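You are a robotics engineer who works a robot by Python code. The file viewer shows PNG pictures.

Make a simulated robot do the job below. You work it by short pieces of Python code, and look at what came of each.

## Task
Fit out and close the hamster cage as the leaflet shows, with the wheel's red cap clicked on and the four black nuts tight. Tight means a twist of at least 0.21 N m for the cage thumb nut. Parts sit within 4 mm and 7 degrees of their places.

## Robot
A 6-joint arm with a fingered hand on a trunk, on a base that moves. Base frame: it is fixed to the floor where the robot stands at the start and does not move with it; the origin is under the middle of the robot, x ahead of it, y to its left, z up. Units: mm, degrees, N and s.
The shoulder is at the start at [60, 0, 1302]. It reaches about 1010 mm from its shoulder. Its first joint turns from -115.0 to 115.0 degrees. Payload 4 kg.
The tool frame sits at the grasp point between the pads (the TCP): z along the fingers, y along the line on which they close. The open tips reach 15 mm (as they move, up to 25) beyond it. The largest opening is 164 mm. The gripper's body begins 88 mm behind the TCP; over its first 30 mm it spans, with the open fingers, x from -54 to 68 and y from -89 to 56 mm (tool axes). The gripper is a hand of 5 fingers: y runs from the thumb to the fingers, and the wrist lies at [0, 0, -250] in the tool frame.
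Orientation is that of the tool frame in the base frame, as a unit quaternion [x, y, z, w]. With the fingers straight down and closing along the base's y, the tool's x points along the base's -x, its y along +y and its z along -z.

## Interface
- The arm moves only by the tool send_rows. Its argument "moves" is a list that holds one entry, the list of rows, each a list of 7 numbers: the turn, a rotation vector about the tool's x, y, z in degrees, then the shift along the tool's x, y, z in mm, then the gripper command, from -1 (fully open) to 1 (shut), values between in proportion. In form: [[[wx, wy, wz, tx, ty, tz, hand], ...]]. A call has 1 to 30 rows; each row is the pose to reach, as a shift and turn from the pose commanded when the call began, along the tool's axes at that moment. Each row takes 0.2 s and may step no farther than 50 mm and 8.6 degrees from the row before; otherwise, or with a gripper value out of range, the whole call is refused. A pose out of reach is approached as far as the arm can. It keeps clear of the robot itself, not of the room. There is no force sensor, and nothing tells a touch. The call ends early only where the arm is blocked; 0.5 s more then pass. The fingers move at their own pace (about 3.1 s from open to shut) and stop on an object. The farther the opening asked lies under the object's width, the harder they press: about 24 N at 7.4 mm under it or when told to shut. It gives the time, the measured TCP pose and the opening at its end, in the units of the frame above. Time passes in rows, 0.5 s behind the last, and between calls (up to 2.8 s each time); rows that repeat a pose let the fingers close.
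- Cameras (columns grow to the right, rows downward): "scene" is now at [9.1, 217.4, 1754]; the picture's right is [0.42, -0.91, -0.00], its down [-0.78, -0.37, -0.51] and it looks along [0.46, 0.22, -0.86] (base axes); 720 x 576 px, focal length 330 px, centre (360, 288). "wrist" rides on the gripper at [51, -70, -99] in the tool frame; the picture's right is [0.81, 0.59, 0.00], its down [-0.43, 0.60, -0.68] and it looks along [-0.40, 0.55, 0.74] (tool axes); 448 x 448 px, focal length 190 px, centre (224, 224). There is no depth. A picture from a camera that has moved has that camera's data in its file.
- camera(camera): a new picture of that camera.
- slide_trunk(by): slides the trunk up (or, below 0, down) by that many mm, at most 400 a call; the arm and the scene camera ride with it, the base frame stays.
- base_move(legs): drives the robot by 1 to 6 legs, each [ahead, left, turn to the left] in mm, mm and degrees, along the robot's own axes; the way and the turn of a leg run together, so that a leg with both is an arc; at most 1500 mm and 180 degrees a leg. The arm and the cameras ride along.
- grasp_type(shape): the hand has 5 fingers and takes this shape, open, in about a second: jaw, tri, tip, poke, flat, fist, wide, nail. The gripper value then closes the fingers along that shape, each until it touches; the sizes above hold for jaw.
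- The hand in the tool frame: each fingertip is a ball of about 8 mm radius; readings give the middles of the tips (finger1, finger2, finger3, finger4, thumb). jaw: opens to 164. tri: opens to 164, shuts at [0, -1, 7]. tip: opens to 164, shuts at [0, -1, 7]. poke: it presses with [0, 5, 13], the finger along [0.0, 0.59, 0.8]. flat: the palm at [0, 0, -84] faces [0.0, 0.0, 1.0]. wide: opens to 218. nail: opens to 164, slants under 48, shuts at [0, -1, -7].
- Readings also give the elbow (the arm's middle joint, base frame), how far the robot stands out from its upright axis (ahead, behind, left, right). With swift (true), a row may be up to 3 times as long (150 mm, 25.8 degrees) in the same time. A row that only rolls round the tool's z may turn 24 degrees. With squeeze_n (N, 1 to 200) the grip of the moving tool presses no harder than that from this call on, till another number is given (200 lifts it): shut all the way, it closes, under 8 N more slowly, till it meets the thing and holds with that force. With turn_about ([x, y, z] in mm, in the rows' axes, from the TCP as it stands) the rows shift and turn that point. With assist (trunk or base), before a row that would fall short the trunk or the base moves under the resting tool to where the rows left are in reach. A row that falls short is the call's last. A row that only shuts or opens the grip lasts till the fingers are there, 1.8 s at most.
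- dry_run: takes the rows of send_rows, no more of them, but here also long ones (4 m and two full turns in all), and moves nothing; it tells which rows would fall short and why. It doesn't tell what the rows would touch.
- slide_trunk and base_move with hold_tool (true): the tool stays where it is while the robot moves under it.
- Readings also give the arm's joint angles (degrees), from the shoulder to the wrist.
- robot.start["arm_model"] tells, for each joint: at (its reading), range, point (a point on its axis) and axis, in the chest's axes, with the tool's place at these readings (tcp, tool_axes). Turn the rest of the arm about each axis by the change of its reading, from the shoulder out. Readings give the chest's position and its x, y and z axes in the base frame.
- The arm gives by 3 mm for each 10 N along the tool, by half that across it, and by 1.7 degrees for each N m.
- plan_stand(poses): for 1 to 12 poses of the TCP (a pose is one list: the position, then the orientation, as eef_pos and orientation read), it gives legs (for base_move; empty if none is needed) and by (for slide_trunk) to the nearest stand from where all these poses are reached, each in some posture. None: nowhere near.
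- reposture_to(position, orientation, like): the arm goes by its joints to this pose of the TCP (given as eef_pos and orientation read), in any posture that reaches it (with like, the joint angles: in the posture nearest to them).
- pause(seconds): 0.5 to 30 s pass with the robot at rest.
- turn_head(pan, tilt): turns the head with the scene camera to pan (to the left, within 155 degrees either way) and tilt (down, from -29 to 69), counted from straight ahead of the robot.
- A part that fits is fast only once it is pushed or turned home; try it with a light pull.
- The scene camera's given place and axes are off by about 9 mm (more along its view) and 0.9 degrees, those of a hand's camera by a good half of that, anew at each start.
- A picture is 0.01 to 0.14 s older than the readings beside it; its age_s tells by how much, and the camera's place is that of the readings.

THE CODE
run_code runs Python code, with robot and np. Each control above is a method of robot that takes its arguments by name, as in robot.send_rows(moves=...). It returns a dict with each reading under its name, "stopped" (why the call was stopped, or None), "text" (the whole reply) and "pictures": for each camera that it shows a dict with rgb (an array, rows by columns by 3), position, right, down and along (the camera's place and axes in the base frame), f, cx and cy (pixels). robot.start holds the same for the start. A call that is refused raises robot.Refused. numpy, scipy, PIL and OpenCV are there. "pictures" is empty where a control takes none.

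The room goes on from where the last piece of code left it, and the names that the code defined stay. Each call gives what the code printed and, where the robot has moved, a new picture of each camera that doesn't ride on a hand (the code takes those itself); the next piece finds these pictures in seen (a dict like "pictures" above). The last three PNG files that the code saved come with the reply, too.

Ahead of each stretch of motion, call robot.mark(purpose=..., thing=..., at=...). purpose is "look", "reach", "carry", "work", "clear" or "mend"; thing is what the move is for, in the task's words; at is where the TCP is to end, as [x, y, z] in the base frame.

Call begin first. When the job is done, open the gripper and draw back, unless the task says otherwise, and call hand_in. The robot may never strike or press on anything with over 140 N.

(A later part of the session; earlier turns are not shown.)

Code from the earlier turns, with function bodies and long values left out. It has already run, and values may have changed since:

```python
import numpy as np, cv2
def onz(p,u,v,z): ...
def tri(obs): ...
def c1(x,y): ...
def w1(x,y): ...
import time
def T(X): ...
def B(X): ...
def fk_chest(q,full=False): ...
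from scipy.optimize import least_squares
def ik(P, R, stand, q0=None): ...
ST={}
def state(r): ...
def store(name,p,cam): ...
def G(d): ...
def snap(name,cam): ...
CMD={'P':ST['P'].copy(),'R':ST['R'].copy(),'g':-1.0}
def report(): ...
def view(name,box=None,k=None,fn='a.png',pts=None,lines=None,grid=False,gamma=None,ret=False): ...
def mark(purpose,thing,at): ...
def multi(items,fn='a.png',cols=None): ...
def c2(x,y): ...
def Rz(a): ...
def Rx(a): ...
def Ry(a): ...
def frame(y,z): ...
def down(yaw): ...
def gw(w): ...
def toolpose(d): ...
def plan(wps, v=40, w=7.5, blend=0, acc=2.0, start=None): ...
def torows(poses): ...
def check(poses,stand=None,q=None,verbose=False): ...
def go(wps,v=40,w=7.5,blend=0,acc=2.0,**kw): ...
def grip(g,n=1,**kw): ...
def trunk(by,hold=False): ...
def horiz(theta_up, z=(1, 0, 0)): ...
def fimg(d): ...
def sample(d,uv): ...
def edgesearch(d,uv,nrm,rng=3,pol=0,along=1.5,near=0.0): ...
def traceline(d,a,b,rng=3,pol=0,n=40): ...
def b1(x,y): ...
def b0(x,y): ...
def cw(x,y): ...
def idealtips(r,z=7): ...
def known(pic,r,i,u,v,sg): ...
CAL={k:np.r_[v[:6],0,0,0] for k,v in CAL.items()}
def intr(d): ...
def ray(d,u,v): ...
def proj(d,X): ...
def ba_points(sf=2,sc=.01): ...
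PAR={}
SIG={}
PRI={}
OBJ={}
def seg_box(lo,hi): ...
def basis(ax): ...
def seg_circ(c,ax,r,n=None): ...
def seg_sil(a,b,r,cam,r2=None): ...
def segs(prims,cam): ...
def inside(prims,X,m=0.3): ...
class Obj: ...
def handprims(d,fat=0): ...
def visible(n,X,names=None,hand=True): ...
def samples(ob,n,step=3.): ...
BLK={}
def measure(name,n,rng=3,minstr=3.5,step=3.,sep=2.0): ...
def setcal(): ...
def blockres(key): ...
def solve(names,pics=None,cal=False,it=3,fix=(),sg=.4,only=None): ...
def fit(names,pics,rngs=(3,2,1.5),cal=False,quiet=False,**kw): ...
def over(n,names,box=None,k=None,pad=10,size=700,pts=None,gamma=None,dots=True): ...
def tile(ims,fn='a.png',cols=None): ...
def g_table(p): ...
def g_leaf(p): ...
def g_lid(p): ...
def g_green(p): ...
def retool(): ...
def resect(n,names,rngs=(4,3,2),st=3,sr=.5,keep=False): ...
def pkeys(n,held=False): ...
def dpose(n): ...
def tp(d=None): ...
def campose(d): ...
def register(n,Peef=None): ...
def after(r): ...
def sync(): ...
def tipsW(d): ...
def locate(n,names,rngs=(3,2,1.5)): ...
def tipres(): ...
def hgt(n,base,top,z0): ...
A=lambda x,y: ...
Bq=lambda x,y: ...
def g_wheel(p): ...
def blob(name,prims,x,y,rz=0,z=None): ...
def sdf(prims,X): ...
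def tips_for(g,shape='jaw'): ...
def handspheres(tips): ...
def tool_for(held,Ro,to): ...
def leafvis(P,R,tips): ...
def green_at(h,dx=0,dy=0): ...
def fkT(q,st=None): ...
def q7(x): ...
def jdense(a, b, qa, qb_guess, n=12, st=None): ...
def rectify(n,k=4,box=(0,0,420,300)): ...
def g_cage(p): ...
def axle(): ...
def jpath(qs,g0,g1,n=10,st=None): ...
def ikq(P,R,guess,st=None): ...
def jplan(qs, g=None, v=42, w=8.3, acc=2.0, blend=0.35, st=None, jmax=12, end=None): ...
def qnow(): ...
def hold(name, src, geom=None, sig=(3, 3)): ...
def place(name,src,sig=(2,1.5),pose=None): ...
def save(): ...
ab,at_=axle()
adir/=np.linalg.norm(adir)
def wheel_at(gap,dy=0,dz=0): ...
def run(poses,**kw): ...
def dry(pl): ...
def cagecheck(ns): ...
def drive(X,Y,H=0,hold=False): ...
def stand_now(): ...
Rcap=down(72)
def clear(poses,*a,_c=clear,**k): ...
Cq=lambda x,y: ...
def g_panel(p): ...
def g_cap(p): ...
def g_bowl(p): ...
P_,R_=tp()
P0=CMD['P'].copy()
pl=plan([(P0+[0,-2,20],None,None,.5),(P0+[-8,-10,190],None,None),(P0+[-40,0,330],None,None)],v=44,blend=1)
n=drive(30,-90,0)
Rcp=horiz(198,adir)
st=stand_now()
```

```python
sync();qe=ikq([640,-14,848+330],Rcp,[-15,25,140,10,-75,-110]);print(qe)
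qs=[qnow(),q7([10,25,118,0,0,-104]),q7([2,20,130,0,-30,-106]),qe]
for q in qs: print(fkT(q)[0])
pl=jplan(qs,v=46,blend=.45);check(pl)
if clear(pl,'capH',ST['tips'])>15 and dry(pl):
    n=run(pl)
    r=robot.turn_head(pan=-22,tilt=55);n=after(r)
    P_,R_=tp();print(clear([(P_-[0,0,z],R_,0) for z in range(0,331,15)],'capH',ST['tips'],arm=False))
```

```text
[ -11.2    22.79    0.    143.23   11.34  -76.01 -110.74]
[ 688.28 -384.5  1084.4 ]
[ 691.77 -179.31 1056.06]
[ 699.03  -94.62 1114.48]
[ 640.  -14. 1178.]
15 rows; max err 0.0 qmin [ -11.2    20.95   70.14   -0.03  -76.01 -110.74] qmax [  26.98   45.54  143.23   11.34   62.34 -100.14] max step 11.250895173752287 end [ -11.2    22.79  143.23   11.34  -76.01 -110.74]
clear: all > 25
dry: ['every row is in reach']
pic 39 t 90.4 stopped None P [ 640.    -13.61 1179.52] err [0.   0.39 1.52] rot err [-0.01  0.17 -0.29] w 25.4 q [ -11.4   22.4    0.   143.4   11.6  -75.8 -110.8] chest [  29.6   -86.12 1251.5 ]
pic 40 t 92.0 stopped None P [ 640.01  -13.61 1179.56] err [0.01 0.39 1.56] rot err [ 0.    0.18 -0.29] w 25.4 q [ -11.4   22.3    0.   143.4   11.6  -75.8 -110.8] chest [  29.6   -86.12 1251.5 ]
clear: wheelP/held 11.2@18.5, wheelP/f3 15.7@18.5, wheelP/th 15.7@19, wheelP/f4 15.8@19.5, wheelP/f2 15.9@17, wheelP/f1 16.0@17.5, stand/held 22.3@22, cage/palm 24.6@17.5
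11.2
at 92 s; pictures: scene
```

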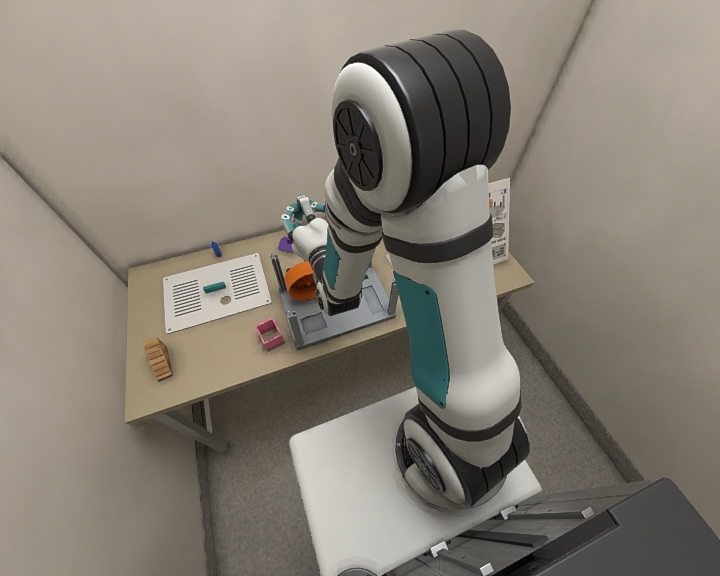

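```python
locate('s40',['cage','lid','table'],(4,3,2))
n=trunk(-330);locate(n,['cage','wheelP']);locate('s%d'%n,['cage','lid','table'])
tile([over('w%d'%n,['wheelP','cage','capH'],(130,90,420,320),4,pts=at_)],'a.png')
u=proj('s%d'%n,at_);tile([over('s%d'%n,['wheelP','capH'],(u[0]-40,u[1]-40,u[0]+50,u[1]+50),10,pts=at_)],'b.png')
```

```text
s40 dp [ 0.27 -0.44  0.3  -0.03 -0.02 -0.  ] sd [0.59 0.62 0.65] {'cage': (111, 0.12), 'lid': (95, 0.07), 'table': (85, 0.11)} tool [ 640.01  -13.61 1179.56]
pic 41 t 96.7 stopped None P [639.68 -14.03 848.86] err [-0.32 -0.03  0.86] rot err [-0.08  0.18 -0.27] w 25.4 q [ -11.3   22.4    0.   143.4   11.5  -75.9 -110.8] chest [ 28.53 -86.8  921.6 ]
w41 dp [1.   1.48 0.42 0.   0.03 0.04] sd [0.12 0.05 0.05] {'cage': (110, 0.35), 'wheelP': (189, 0.22)} tool [640.68 -12.56 849.28]
s41 dp [ 0.57 -0.38  0.3  -0.04  0.01 -0.  ] sd [0.4  0.43 0.44] {'cage': (128, 0.14), 'lid': (115, 0.11), 'table': (97, 0.11)} tool [640.68 -12.56 849.28]
a.png [(1160, 920)]
b.png [(900, 900)]
at 97 s; pictures: scene, a.png, b.png
```

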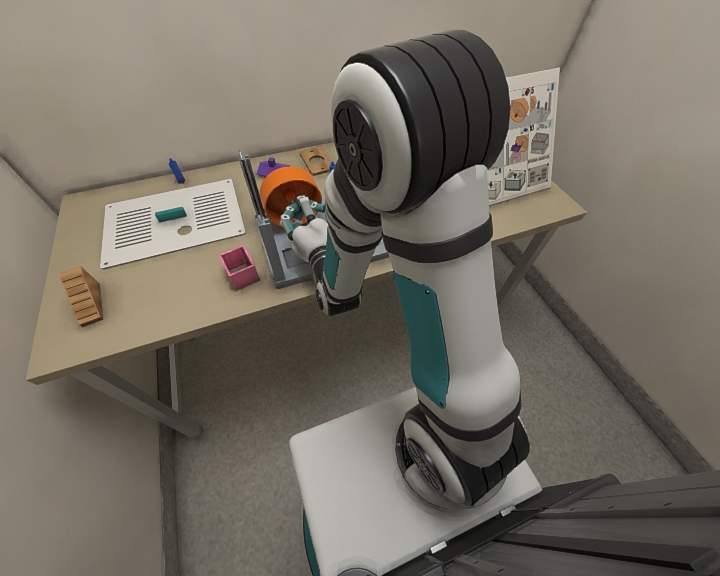

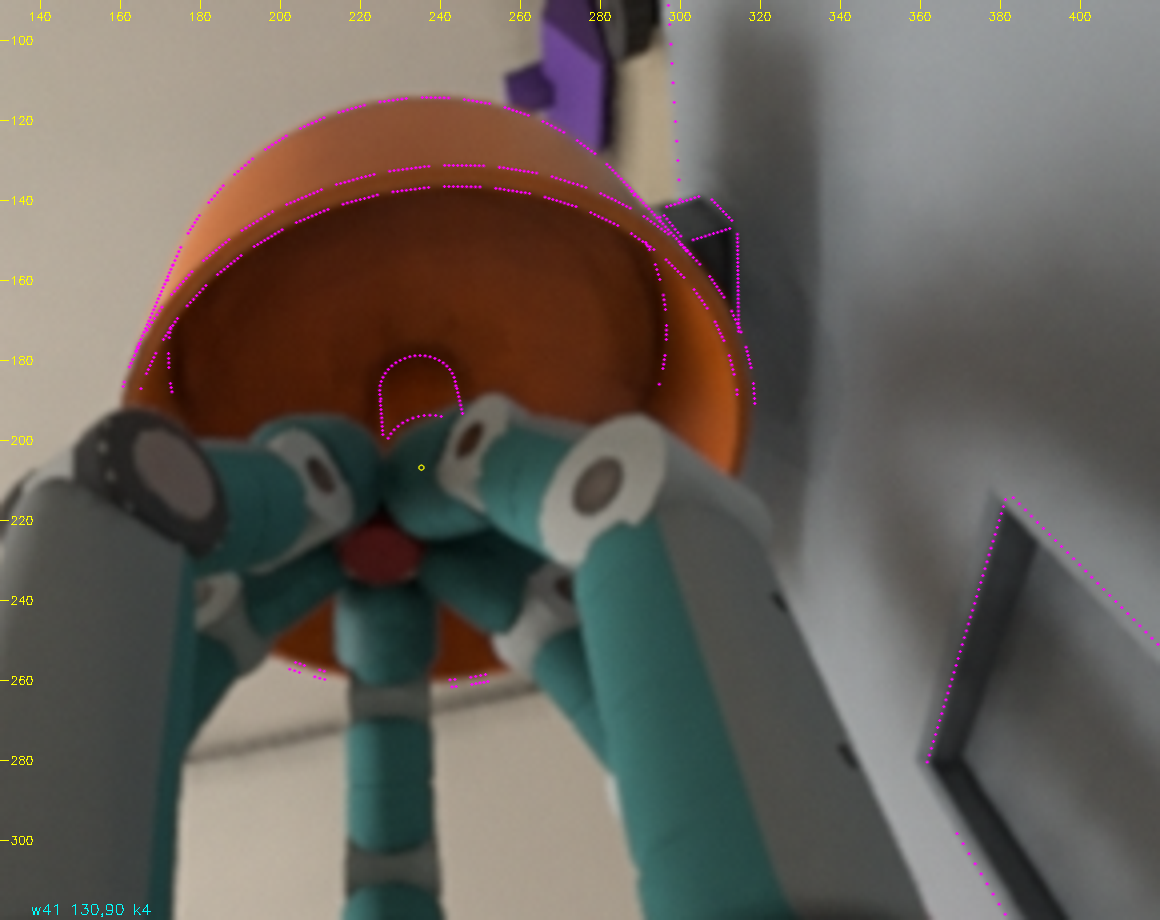

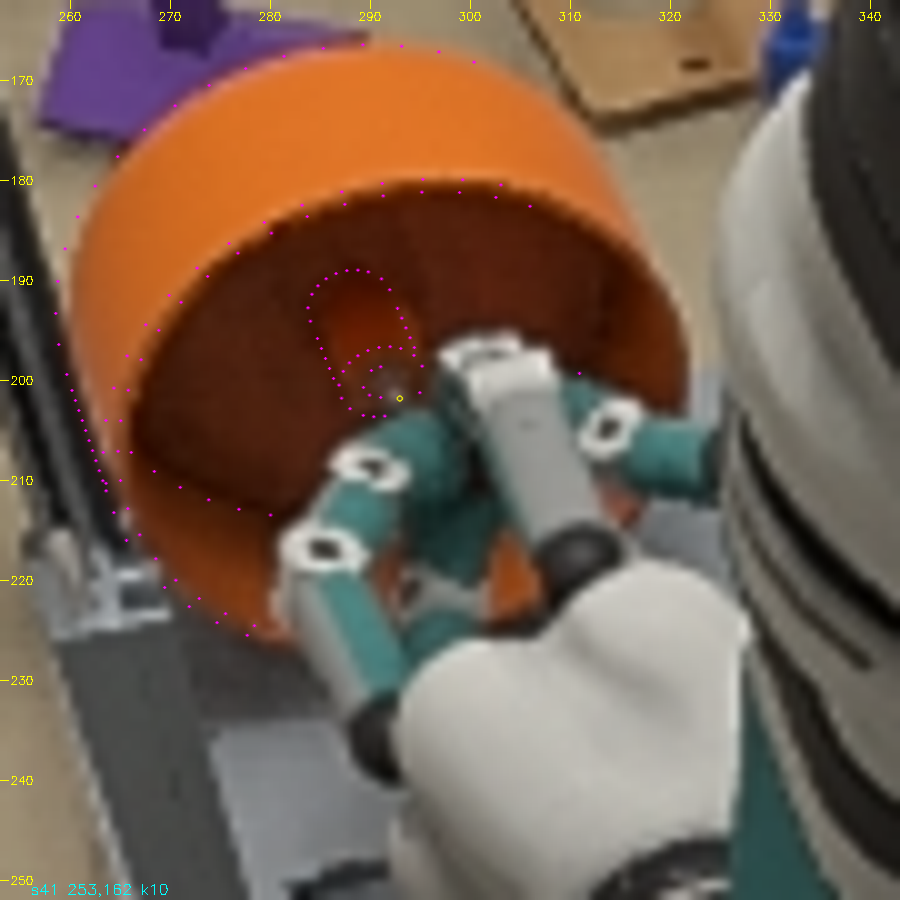

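```python
_g_cage=g_cage
def g_cage2(p):
    o=_g_cage(p)
    o+=[('line',(p.h1,p.hy0+3,-p.hd),(p.h1,p.hy1-3,-p.hd))][:0]
    return o
for k in list(BLK):
    if k[0] in('wheelP',): del BLK[k]
for k,s in(('x',3),('y',3),('z',3)): SIG['wheelP.'+k]=s
SIG['wheelP.rx']=0;SIG['cage.hy1']=8;PAR['cage.hy1']=PRI['cage.hy1']=134
X=onz('w41',130+925/4,90+760/4,PAR['cage.z']);X2=onz('w41',130+1000/4,90+490/4,PAR['cage.z']);Rc,tc=OBJ['cage'].pose();print((X-tc)@Rc,(X2-tc)@Rc)
PAR['cage.hy1']=PRI['cage.hy1']=((X-tc)@Rc)[1]
pics=['s0','s1','s10','s22','s27','s29','s30','s38','s41','w1','w2','w3','w4','w8','w9','w10','w11','w16','w17','w18','w19','w22','w23','w25','w27','w41']
t0=time.time();sd=fit(['table','cage','leaf','lid','green','wheel','wheelP','stand'],pics,(3,1.5),cal=True,quiet=True,pp=pics);print(time.time()-t0)
for a in('table','cage','wheel','wheelP','stand'): OBJ[a].show(sd)
print(CAL,PAR['tipr'],PAR['tipz'])
for n_ in pics[9:]: print(n_,np.array([PAR[k] for k in pkeys(n_)]),end='; ')
print(axle(),OBJ['wheelP'].W([0,0,PAR['wheel.hh']]),tp())
```

```text
[-24.   129.74   0.  ] [-23.31  58.64   0.  ]
55.6305775642395
table {'x': '481.00+-0.22', 'z': '740.10+-0.24', 'rz': '0.83+-0.03', 'y0': '-774.89+-0.55', 'y1': '579.28+-0.59', 't': '28.25+-0.36'}
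cage {'x': '641.91+-0.24', 'y': '-75.34+-0.29', 'z': '761.48+-0.23', 'rz': '0.81+-0.04', 'zt': '740.10+-0.24', 'a': '118.93+-0.12', 'b': '168.78+-0.14', 'po_x': '113.21+-0.13', 'pi_x': '92.03+-0.12', 'po_y': '163.46+-0.13', 'pi_y': '142.04+-0.13', 'h': '169.17+-0.18', 'px': '57.36+-0.20', 'p1y': '-30.74+-0.17', 'p2y': '-128.93+-0.28', 'ph': '8.03+-0.12', 'r0': '-92.35+-0.29', 'r1': '17.95+-0.21', 'ry0': '-136.59+-0.18', 'ry1': '-93.44+-0.19', 'h0': '-86.57+-0.20', 'h1': '-25.76+-0.15', 'hy0': '57.88+-0.14', 'hy1': '126.95+-0.20', 'sx': '85.03+-0.15', 'sy': '75.14+-0.14', 'ca': '10.79+-0.06', 'cb': '15.81+-0.05', 'ch': '11.54+-0.06', 'sa': '5.80+-0.70', 'sb': '10.70+-0.70'}
wheel {'x': '577.32+-0.26', 'y': '310.61+-0.42', 'z': '740.10+-0.24', 'r': '67.76+-0.08', 'h': '49.91+-0.13', 't': '3.17+-0.03', 'b': '3.83+-0.25', 'hh': '32.58+-0.16', 'hr': '10.10+-0.05'}
wheelP {'x': '717.68+-0.29', 'y': '1.50+-0.34', 'z': '842.55+-0.25', 'ry': '-1.54+-0.08', 'rz': '0.43+-0.07', 'r': '67.76+-0.08', 'h': '49.91+-0.13', 't': '3.17+-0.03', 'b': '3.83+-0.25', 'hh': '32.58+-0.16', 'hr': '10.10+-0.05'}
stand {'x': '733.14+-1.03', 'y': '2.21+-0.63', 'z': '855.19+-0.35', 'rx': '-0.30+-0.37', 'ry': '0.43+-0.55', 'rz': '0.76+-0.90', 'L': '110.96+-0.25', 'w': '19.54+-0.15', 't': '10.76+-0.18', 'e': '11.47+-0.17', 'pl': '43.18+-1.05', 'pr': '4.11+-0.06'}
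{'scene': array([-4.35,  1.73, 25.12,  0.33,  0.18, -1.  ,  0.  ,  0.  ,  0.  ]), 'wrist': array([-1.39, -5.74, -8.92,  0.41, -0.16,  0.79,  0.  ,  0.  ,  0.  ])} 3.2311230836774203 -0.6060650508060796
w1 [ 0.28 -0.11  0.77 -0.01 -0.06 -0.03]; w2 [ 0.28  0.22 -0.79  0.04  0.04  0.02]; w3 [-1.13 -0.26  0.05  0.02  0.01  0.01]; w4 [-0.24 -0.11 -0.44 -0.07 -0.02  0.09]; w8 [-0.6   0.19 -0.95 -0.06 -0.07  0.05]; w9 [-0.67  0.61  0.41 -0.07  0.03 -0.02]; w10 [ 0.12 -0.42  0.37  0.03 -0.04 -0.  ]; w11 [ 0.29  0.12 -0.37  0.05 -0.05 -0.01]; w16 [ 0.3   0.82 -0.78 -0.06 -0.09 -0.05]; w17 [ 0.01  0.55 -0.39 -0.01  0.01 -0.01]; w18 [-0.25  0.28  0.54  0.   -0.02  0.01]; w19 [ 0.02 -0.88  0.19 -0.02  0.08 -0.04]; w22 [ 0.25 -1.01  0.97 -0.04  0.    0.03]; w23 [-0.3   0.01  0.45  0.04  0.1  -0.05]; w25 [-0.34  0.27  0.34  0.01 -0.   -0.01]; w27 [ 0.72 -0.8  -0.99  0.06  0.09 -0.02]; w41 [ 0.62  0.96 -0.03  0.07  0.01  0.07]; (array([722.29,   1.85, 843.81]), array([679.13,   0.64, 844.14])) [685.13   0.43 841.75] (array([640.3 , -13.08, 848.82]), array([[ 0.  , -0.02,  1.  ],
       [-0.31,  0.95,  0.02],
       [-0.95, -0.31, -0.01]]))
at 97 s; pictures: none, as the robot has not moved
```

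```python
hub=OBJ['wheelP'].W([0,0,PAR['wheel.hh']]);wd=OBJ['wheelP'].pose()[0][:,2];tip=hub+[-10,-.3,.4]
ims=[]
for n_ in('w27','s27','s30','s38','s41'):
    u=proj(n_,tip);ims.append(over(n_,['capH'] if n_=='w41' else ['lid'],(u[0]-12,u[1]-14,u[0]+12,u[1]+10),16,pts=[tip,hub],gamma=.6,dots=False))
u=proj('w26',tip);ims.append(over('w26',['lid'],(u[0]-12,u[1]-18,u[0]+12,u[1]+6),16,pts=[tip,hub],gamma=.6,dots=False))
tile(ims,cols=3)
```

```text
a.png [(384, 384), (384, 384), (384, 384), (384, 384), (384, 384), (384, 384)]
at 97 s; pictures: a.png
```

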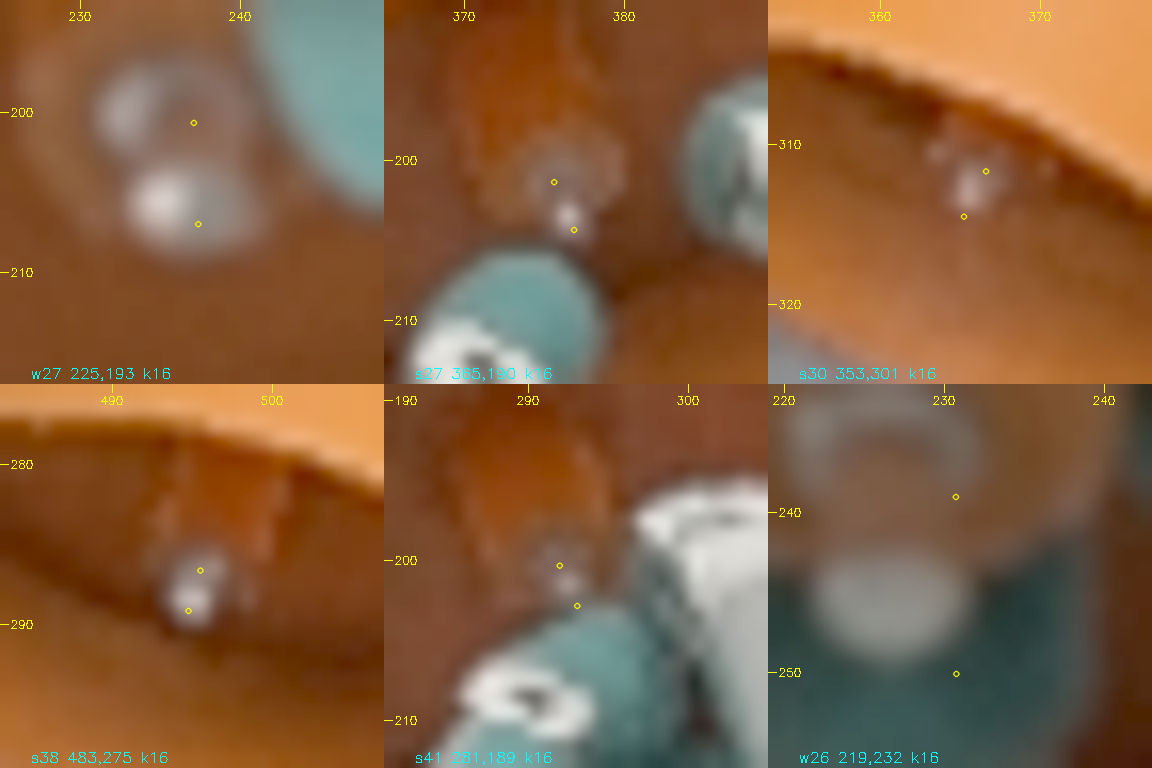

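```python
o_=[('w27',236.8,206.2),('s27',376.7,204.0),('s30',365.3,313.7),('s38',494.7,288.9),('s41',292.7,202.0)]
X0,r_=tri(o_);s=least_squares(lambda X:np.ravel([proj(a,X)-[u,v] for a,u,v in o_]),X0);tip=s.x;print(tip,s.fun,tip-hub)
P_,R_=tp();cl=R_.T@(OBJ['capH'].W([0,0,0])-P_);print('cap bottom in tool',cl)
tile([over('w41',['capH'],(205,208,245,248),16,gamma=.6,pts=P_+R_@[-1.34,-.2,-.25]),over('w37',['capH'],(205,208,245,248),16,gamma=.6,dots=False),over('w35',['capH'],(205,208,245,248),16,gamma=.6,dots=False)])
```

```text
[676.79   0.42 842.64] [ 0.04  0.07 -0.11 -0.29  0.11  0.25  0.2  -0.26  0.06  0.28] [-8.34 -0.01  0.89]
cap bottom in tool [-1.44 -0.7  15.76]
a.png [(640, 640), (640, 640), (640, 640)]
at 97 s; pictures: a.png
```

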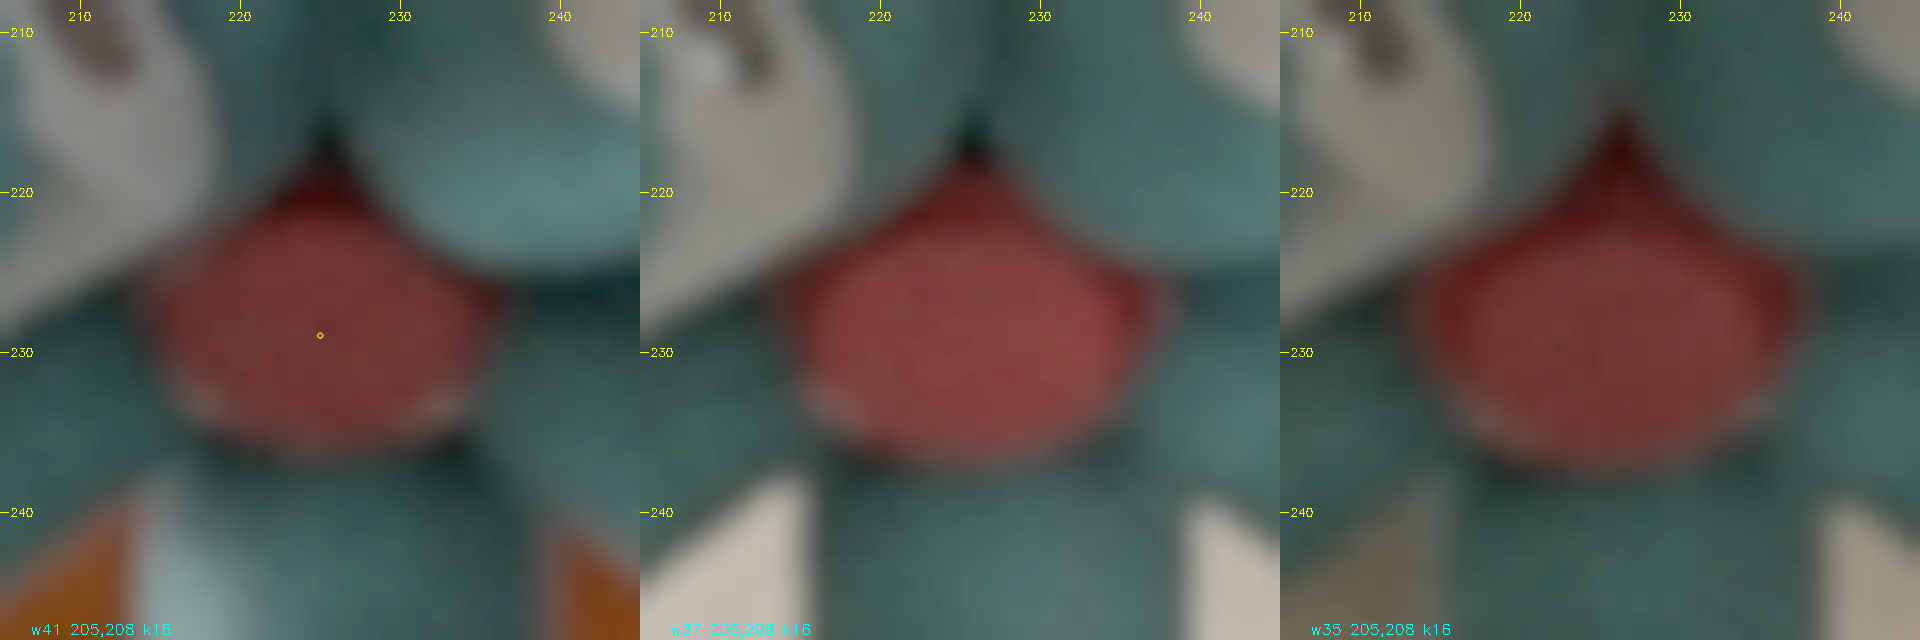

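```python
cl=np.array([-1.35,-.4,15.8]);cdir=-wd.copy();cdir=(cdir+adir)/np.linalg.norm(cdir+adir);print(cdir)
Rcp=horiz(198,cdir)
def cap_at(gap): return tip-cdir*gap-Rcp@cl
sync();mark('work','red cap',cap_at(-9))
n=go([(cap_at(12),Rcp,None),(cap_at(3.5),Rcp,None,.5)],v=8,acc=1.2,blend=.5)
locate(n,['cage','wheelP']);P_,R_=tp();print('mouth-tip',P_+R_@cl-tip)
u=proj('s%d'%n,tip);tile([over('w%d'%n,['wheelP','cage','capH'],(130,90,420,320),3,pts=tip),over('s%d'%n,['wheelP','capH'],(u[0]-25,u[1]-25,u[0]+25,u[1]+25),13,pts=tip)],'a.png')
```

```text
[1.   0.03 0.01]
pic 42 t 98.1 stopped None P [656.33   0.4  839.93] err [-1.18  0.59 -1.1 ] rot err [-0.03  0.07  0.03] w 25.4 q [ -12.7   26.2    0.   139.7   12.4  -77.  -111. ] chest [ 28.67 -86.79 921.6 ]
w42 dp [ 1.12 -0.59  0.09  0.06  0.05  0.04] sd [0.08 0.03 0.03] {'cage': (104, 0.27), 'wheelP': (235, 0.19)} tool [657.46  -0.19 840.01]
mouth-tip [-3.55 -0.09 -1.09]
a.png [(870, 690), (650, 650)]
at 98 s; pictures: scene, a.png
```

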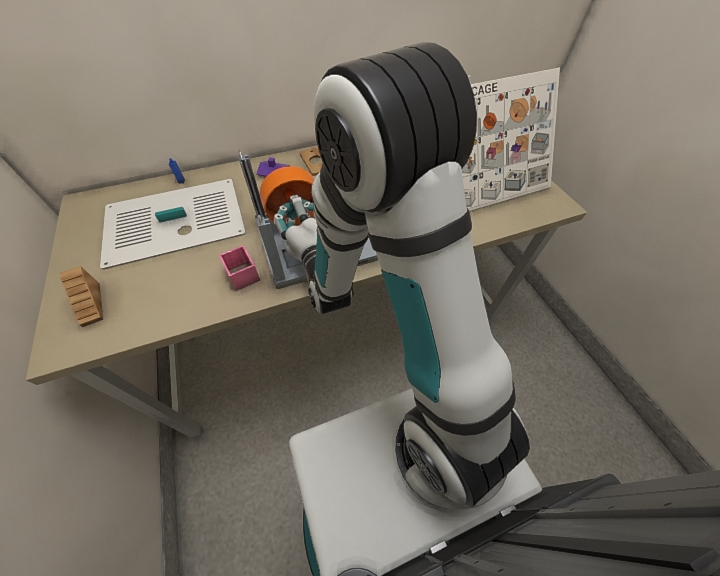

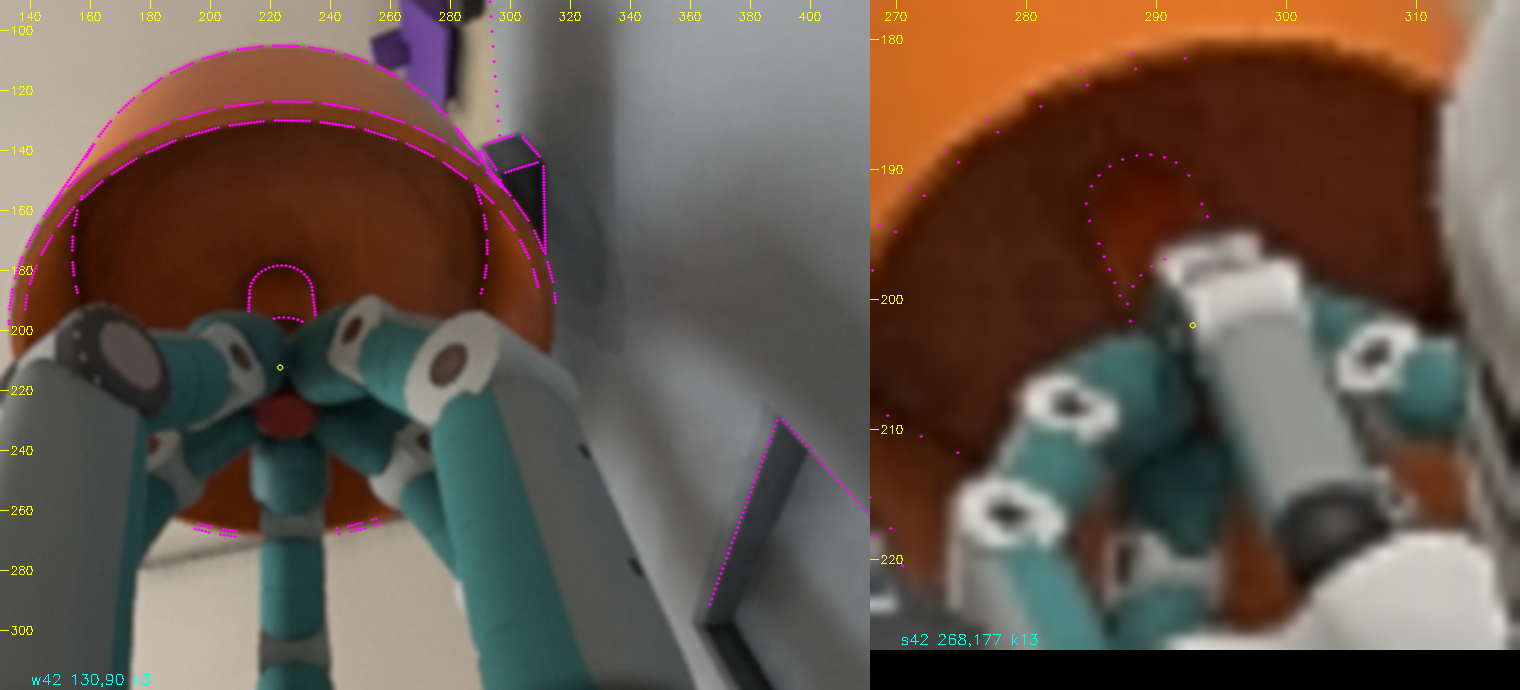

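```python
sync();P0=CMD['P'].copy()
n=go([(P0+[1.5,0.1,1.3],None,None),(P0+[1.5,0.1,1.3]+cdir*6,None,None)],v=2.5,acc=1)
def capstate(n):
    locate(n,['cage','wheelP']);P_,R_=tp();print('mouth-tip',P_+R_@cl-tip,'dev',P_-CMD['P'],'reading dev',ST['P']-CMD['P']);print(ST['tips'].ravel())
    tile([over('w%d'%n,['wheelP','cage'],(130,90,420,320),3),over('w%d'%n,['capH'],(200,200,250,250),13,gamma=.6,pts=P_+R_@[-1.34,-.2,-.25])])
capstate(n)
```

```text
pic 43 t 99.3 stopped None P [663.56  -0.79 842.41] err [-1.39 -0.88  1.03] rot err [-0.08 -0.05  0.03] w 25.4 q [ -12.3   26.3    0.   138.7   12.1  -76.1 -111.1] chest [ 28.67 -86.79 921.6 ]
w43 dp [ 0.66  1.25 -0.53  0.02 -0.06 -0.06] sd [0.07 0.03 0.03] {'cage': (133, 0.23), 'wheelP': (236, 0.23)} tool [664.22   0.46 841.88]
mouth-tip [3.2  0.55 0.8 ] dev [-0.74  0.37  0.5 ] reading dev [-1.39 -0.88  1.03]
[ 13.3  -4.2   3.2   7.7  10.3   3.   -7.6  10.7   3.  -14.2  -5.1   3.6  -0.2 -14.7   4. ]
a.png [(870, 690), (650, 650)]
at 99 s; pictures: scene, a.png
```

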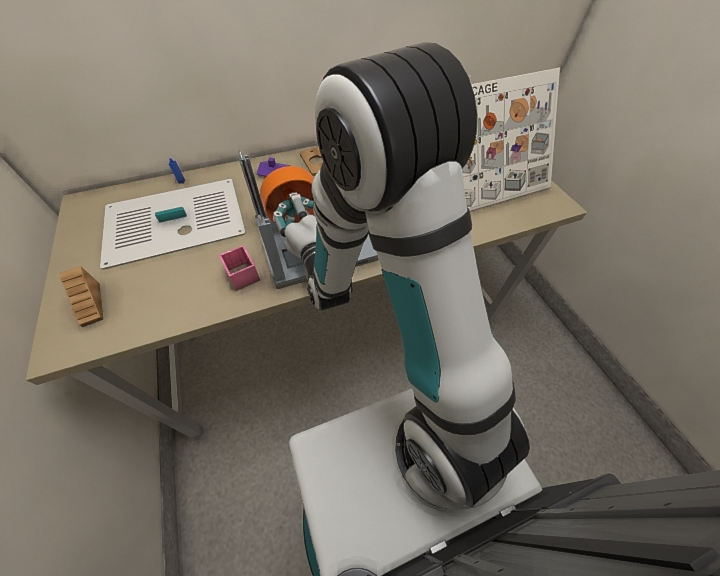

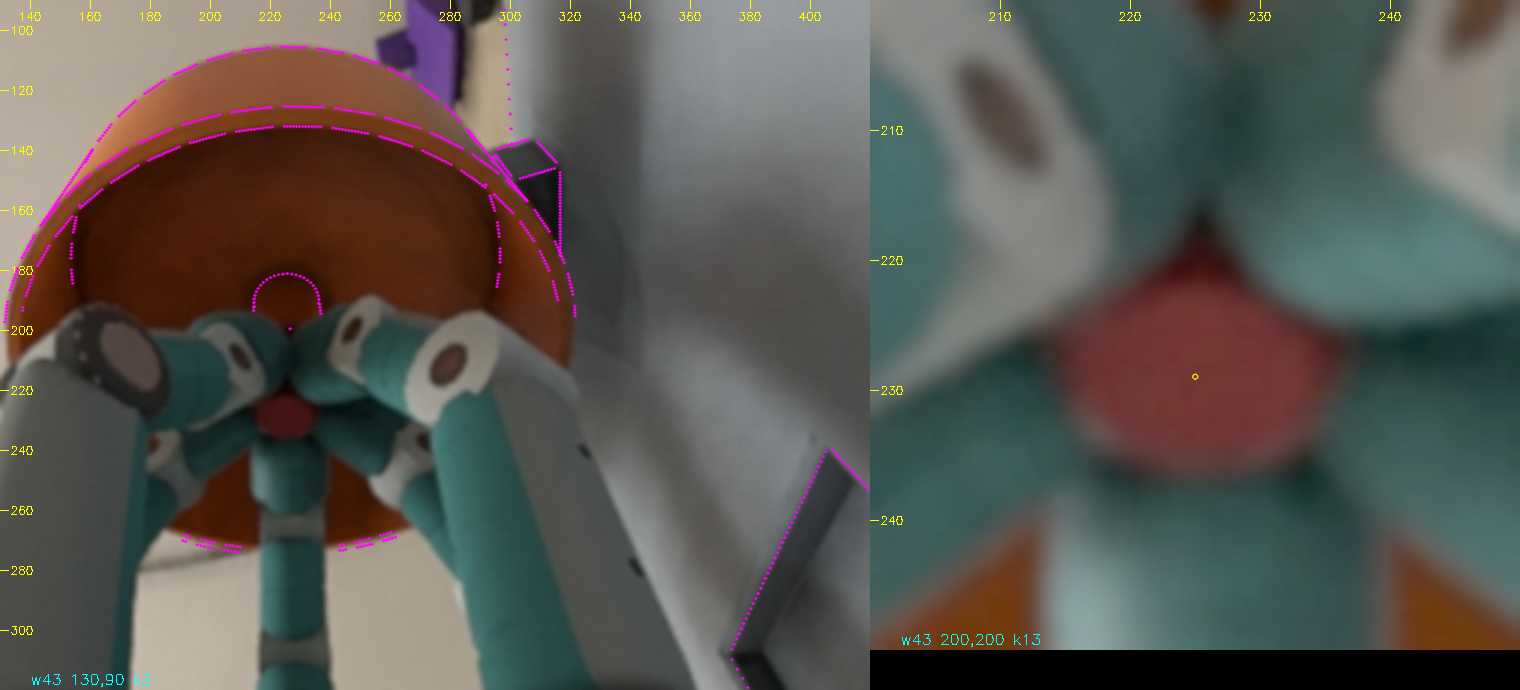

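```python
P0=CMD['P'].copy()
n=go([(P0+cdir*8+[0,-.2,-.3],None,None)],v=2.5,acc=1);capstate(n)
```

```text
pic 44 t 100.8 stopped None P [671.66   0.24 842.71] err [-1.29  0.12  1.54] rot err [-0.12 -0.25 -0.1 ] w 25.5 q [ -12.1   27.     0.   137.4   11.9  -75.6 -111.2] chest [ 28.03 -86.78 921.6 ]
w44 dp [ 0.1   1.2  -1.22 -0.01 -0.15  0.06] sd [0.07 0.03 0.04] {'cage': (113, 0.33), 'wheelP': (182, 0.48)} tool [671.76   1.44 841.49]
mouth-tip [10.74  1.53  0.49] dev [-1.18  1.32  0.32] reading dev [-1.29  0.12  1.54]
[ 12.3  -3.8   3.1   6.9   9.8   3.2  -7.6  10.7   3.  -14.2  -5.1   3.6  -0.2 -14.7   4. ]
a.png [(870, 690), (650, 650)]
at 101 s; pictures: scene, a.png
```

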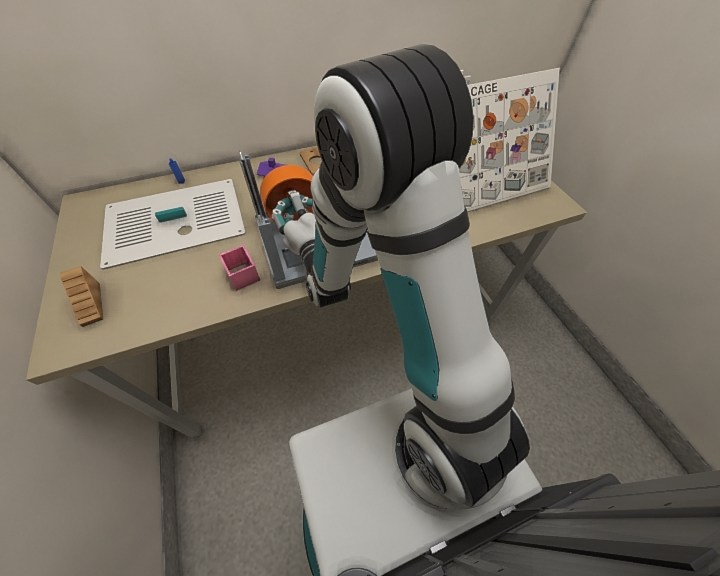

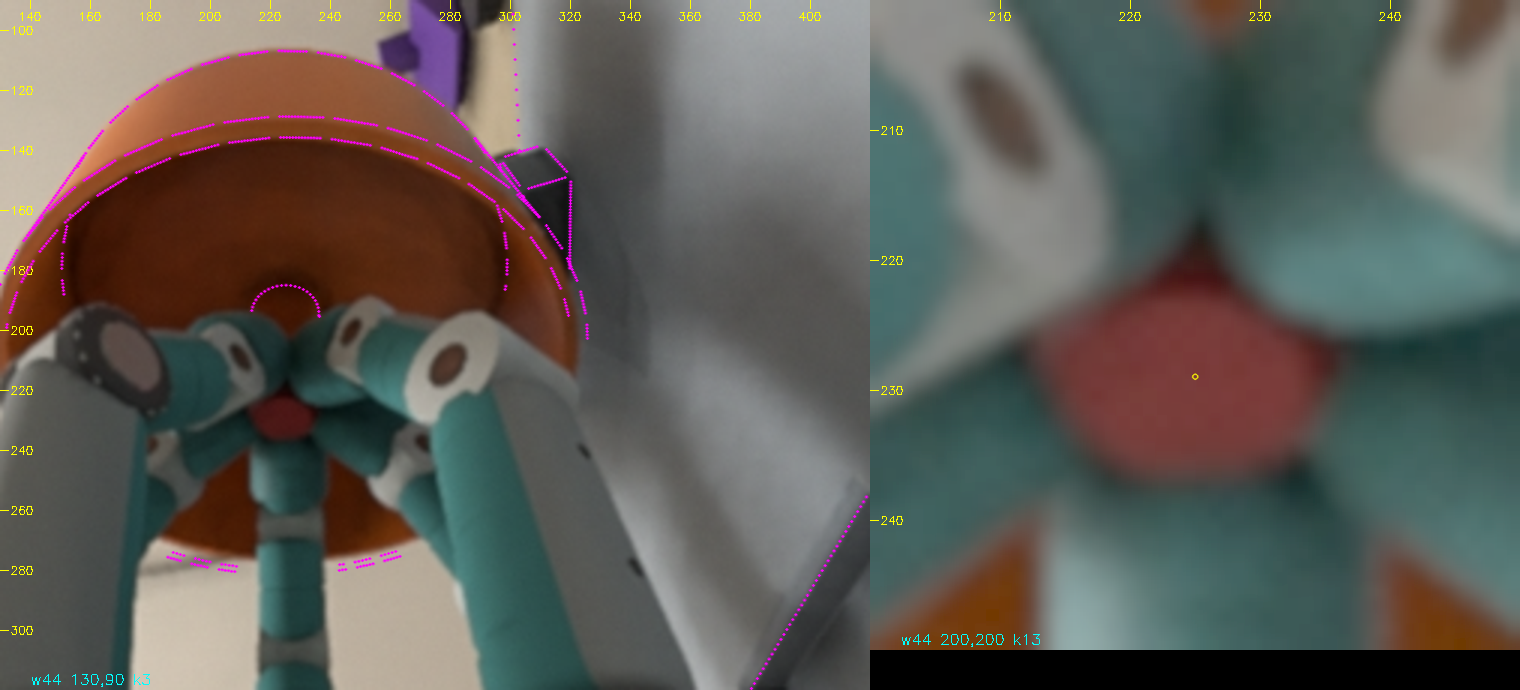

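```python
def capstate(n):
    locate(n,['cage']);P_,R_=tp();print('mouth-tip',P_+R_@cl-tip,'dev',P_-CMD['P'],'reading dev',ST['P']-CMD['P']);print(ST['tips'].ravel())
    fit(['wheelP'],['w%d'%n],(4,3,2,1.5),only=('x','y','z','ry','rz'),quiet=True);print('wheel back',OBJ['wheelP'].W([0,0,0]),'hub',OBJ['wheelP'].W([0,0,PAR['wheel.hh']]))
    tile([over('w%d'%n,['wheelP','cage'],(130,90,420,320),3),over('w%d'%n,['capH'],(200,200,250,250),13,gamma=.6,pts=P_+R_@[-1.34,-.2,-.25])])
P0=CMD['P'].copy()
n=go([(P0+cdir*6,None,None)],v=2.5,acc=1);capstate(n);cagecheck(['s%d'%n])
```

```text
pic 45 t 102.1 stopped None P [673.72  -0.97 843.48] err [-5.22 -1.26  2.25] rot err [-0.11 -0.27 -0.02] w 25.6 q [ -11.8   27.2    0.   136.9   11.6  -75.1 -111.2] chest [ 28.12 -87.63 920.6 ]
w45 dp [ 0.47  0.6  -0.37  0.07  0.04  0.02] sd [0.1  0.14 0.08] {'cage': (125, 0.2)} tool [674.19  -0.37 843.11]
mouth-tip [13.18 -0.27  2.07] dev [-4.75 -0.67  1.88] reading dev [-5.22 -1.26  2.25]
[ 12.6  -4.7   2.9   6.9   9.8   3.2  -9.3  10.7   3.  -15.3  -4.7   4.5  -0.3 -14.9   3. ]
wheel back [721.81   0.23 842.87] hub [689.25  -0.46 843.8 ]
a.png [(870, 690), (650, 650)]
s45 dp [ 0.49  0.01  0.22 -0.03 -0.01  0.01] sd [0.47 0.61 0.47] {'lid': (115, 0.09), 'table': (98, 0.1)} tool [674.19  -0.37 843.11]
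s45 cage shift [np.float64(0.44), np.float64(0.23), np.float64(0.16)]
at 102 s; pictures: scene, a.png
```

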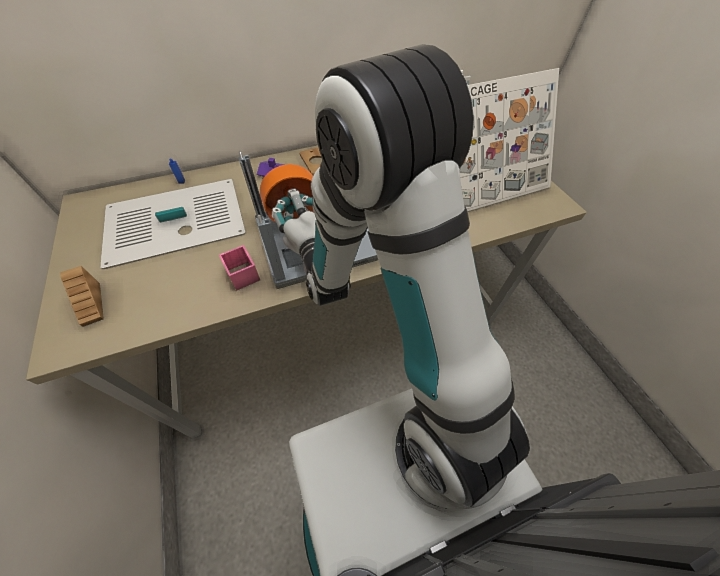

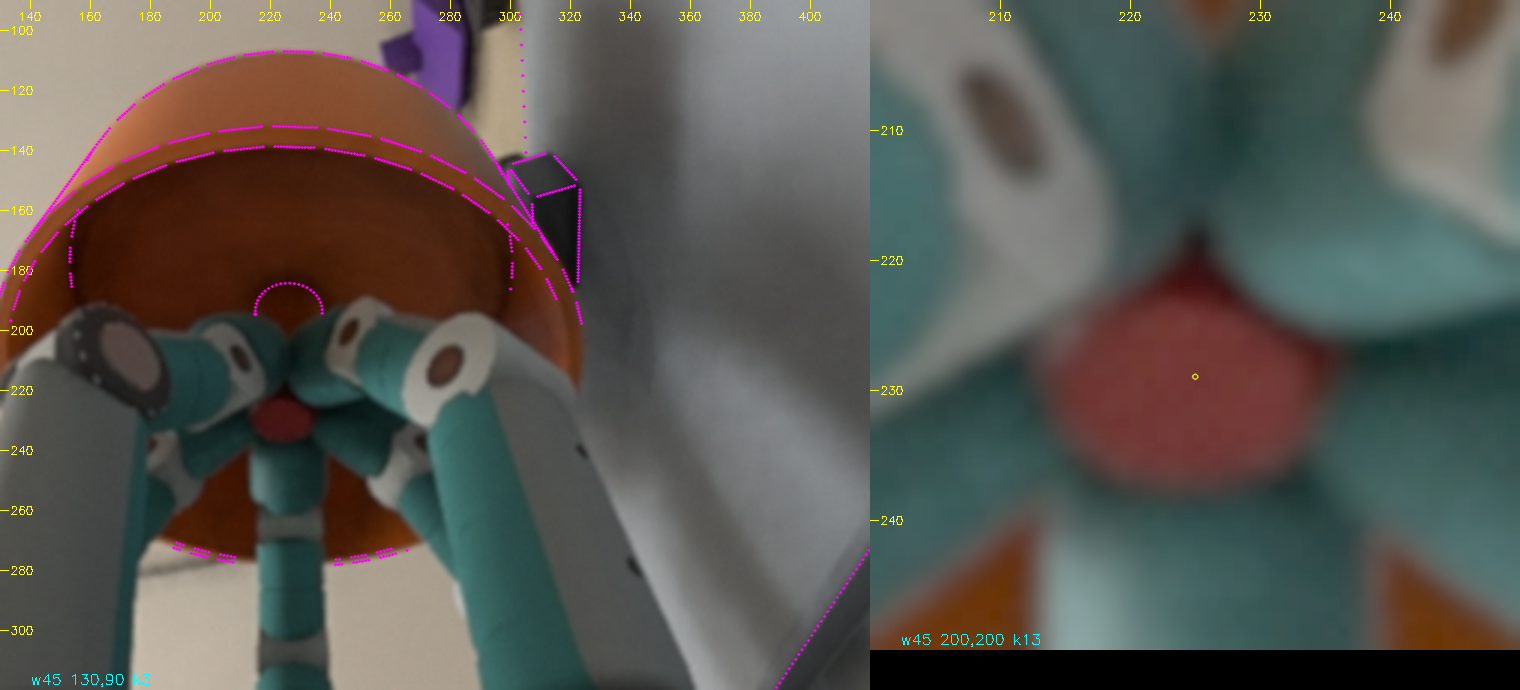

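```python
P0=CMD['P'].copy()
n=go([(P0+cdir*3.5,None,None)],v=2.5,acc=1);locate(n,['cage']);print('dev',tp()[0]-CMD['P'],ST['tips'].ravel())
P0=CMD['P'].copy()
n=go([(P0-cdir*15.5,None,None)],v=4,acc=1);capstate(n)
```

```text
pic 46 t 103.2 stopped None P [676.41  -0.33 844.33] err [-6.03 -0.73  3.07] rot err [-0.08 -0.31 -0.01] w 25.0 q [ -11.8   27.3    0.   136.4   11.6  -74.9 -111.3] chest [ 27.7  -87.67 920.6 ]
w46 dp [ 0.05  0.21 -0.41  0.05  0.04  0.01] sd [0.09 0.14 0.08] {'cage': (123, 0.17)} tool [676.47  -0.12 843.92]
dev [-5.98 -0.52  2.66] [ 11.9  -4.    3.7   6.9   9.8   3.2  -9.3  10.7   3.  -15.3  -4.7   4.5   0.5 -14.5   3.7]
pic 47 t 104.7 stopped None P [667.32  -0.09 841.62] err [ 0.36 -0.04  0.52] rot err [-0.01  0.01  0.11] w 25.0 q [ -12.3   26.5    0.   138.2   12.1  -75.7 -111.1] chest [ 29.88 -86.73 922.  ]
w47 dp [ 0.66  0.1  -0.2   0.05  0.06 -0.01] sd [0.12 0.16 0.09] {'cage': (133, 0.18)} tool [667.98   0.   841.42]
mouth-tip [6.97 0.13 0.3 ] dev [1.03 0.06 0.32] reading dev [ 0.36 -0.04  0.52]
[ 13.7  -3.1   3.8   7.5  10.5   4.5  -8.2  11.1   3.5 -14.6  -5.3   3.7   0.5 -14.5   3.7]
wheel back [716.64   0.7  842.44] hub [684.09  -0.02 841.36]
a.png [(870, 690), (650, 650)]
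at 105 s; pictures: scene, a.png
```

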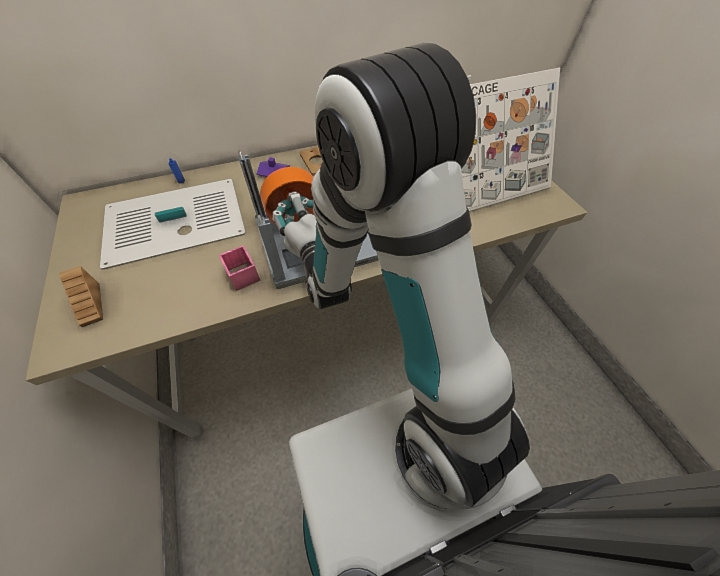

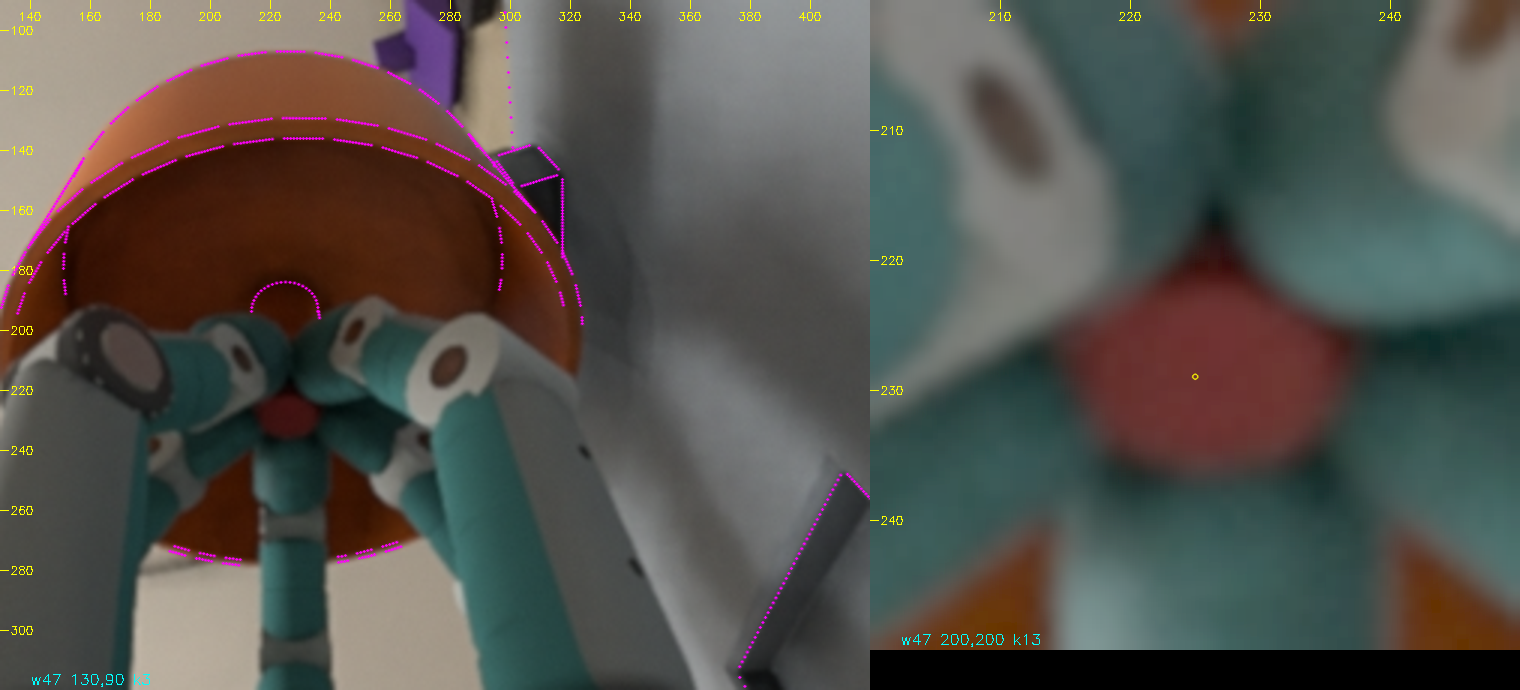

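```python
P0=CMD['P'].copy()
n=go([(P0-cdir*2.5,None,None)],v=3,acc=1);capstate(n)
```

```text
pic 48 t 105.6 stopped None P [663.07  -0.36 842.5 ] err [-1.39 -0.24  1.43] rot err [-0.06 -0.08 -0.06] w 24.8 q [ -12.3   26.2    0.   138.8   12.   -76.  -111.1] chest [ 29.17 -86.8  922.1 ]
w48 dp [ 0.98 -0.23 -0.02  0.04  0.05 -0.  ] sd [0.13 0.17 0.09] {'cage': (130, 0.17)} tool [664.05  -0.59 842.47]
mouth-tip [ 3.04 -0.51  1.38] dev [-0.4  -0.47  1.4 ] reading dev [-1.39 -0.24  1.43]
[ 13.7  -3.1   3.8   7.5  10.5   4.5  -8.2  11.1   3.5 -14.6  -5.3   3.7   0.5 -14.5   3.7]
wheel back [716.49   0.13 842.52] hub [683.92  -0.38 841.77]
a.png [(870, 690), (650, 650)]
at 106 s; pictures: scene, a.png
```

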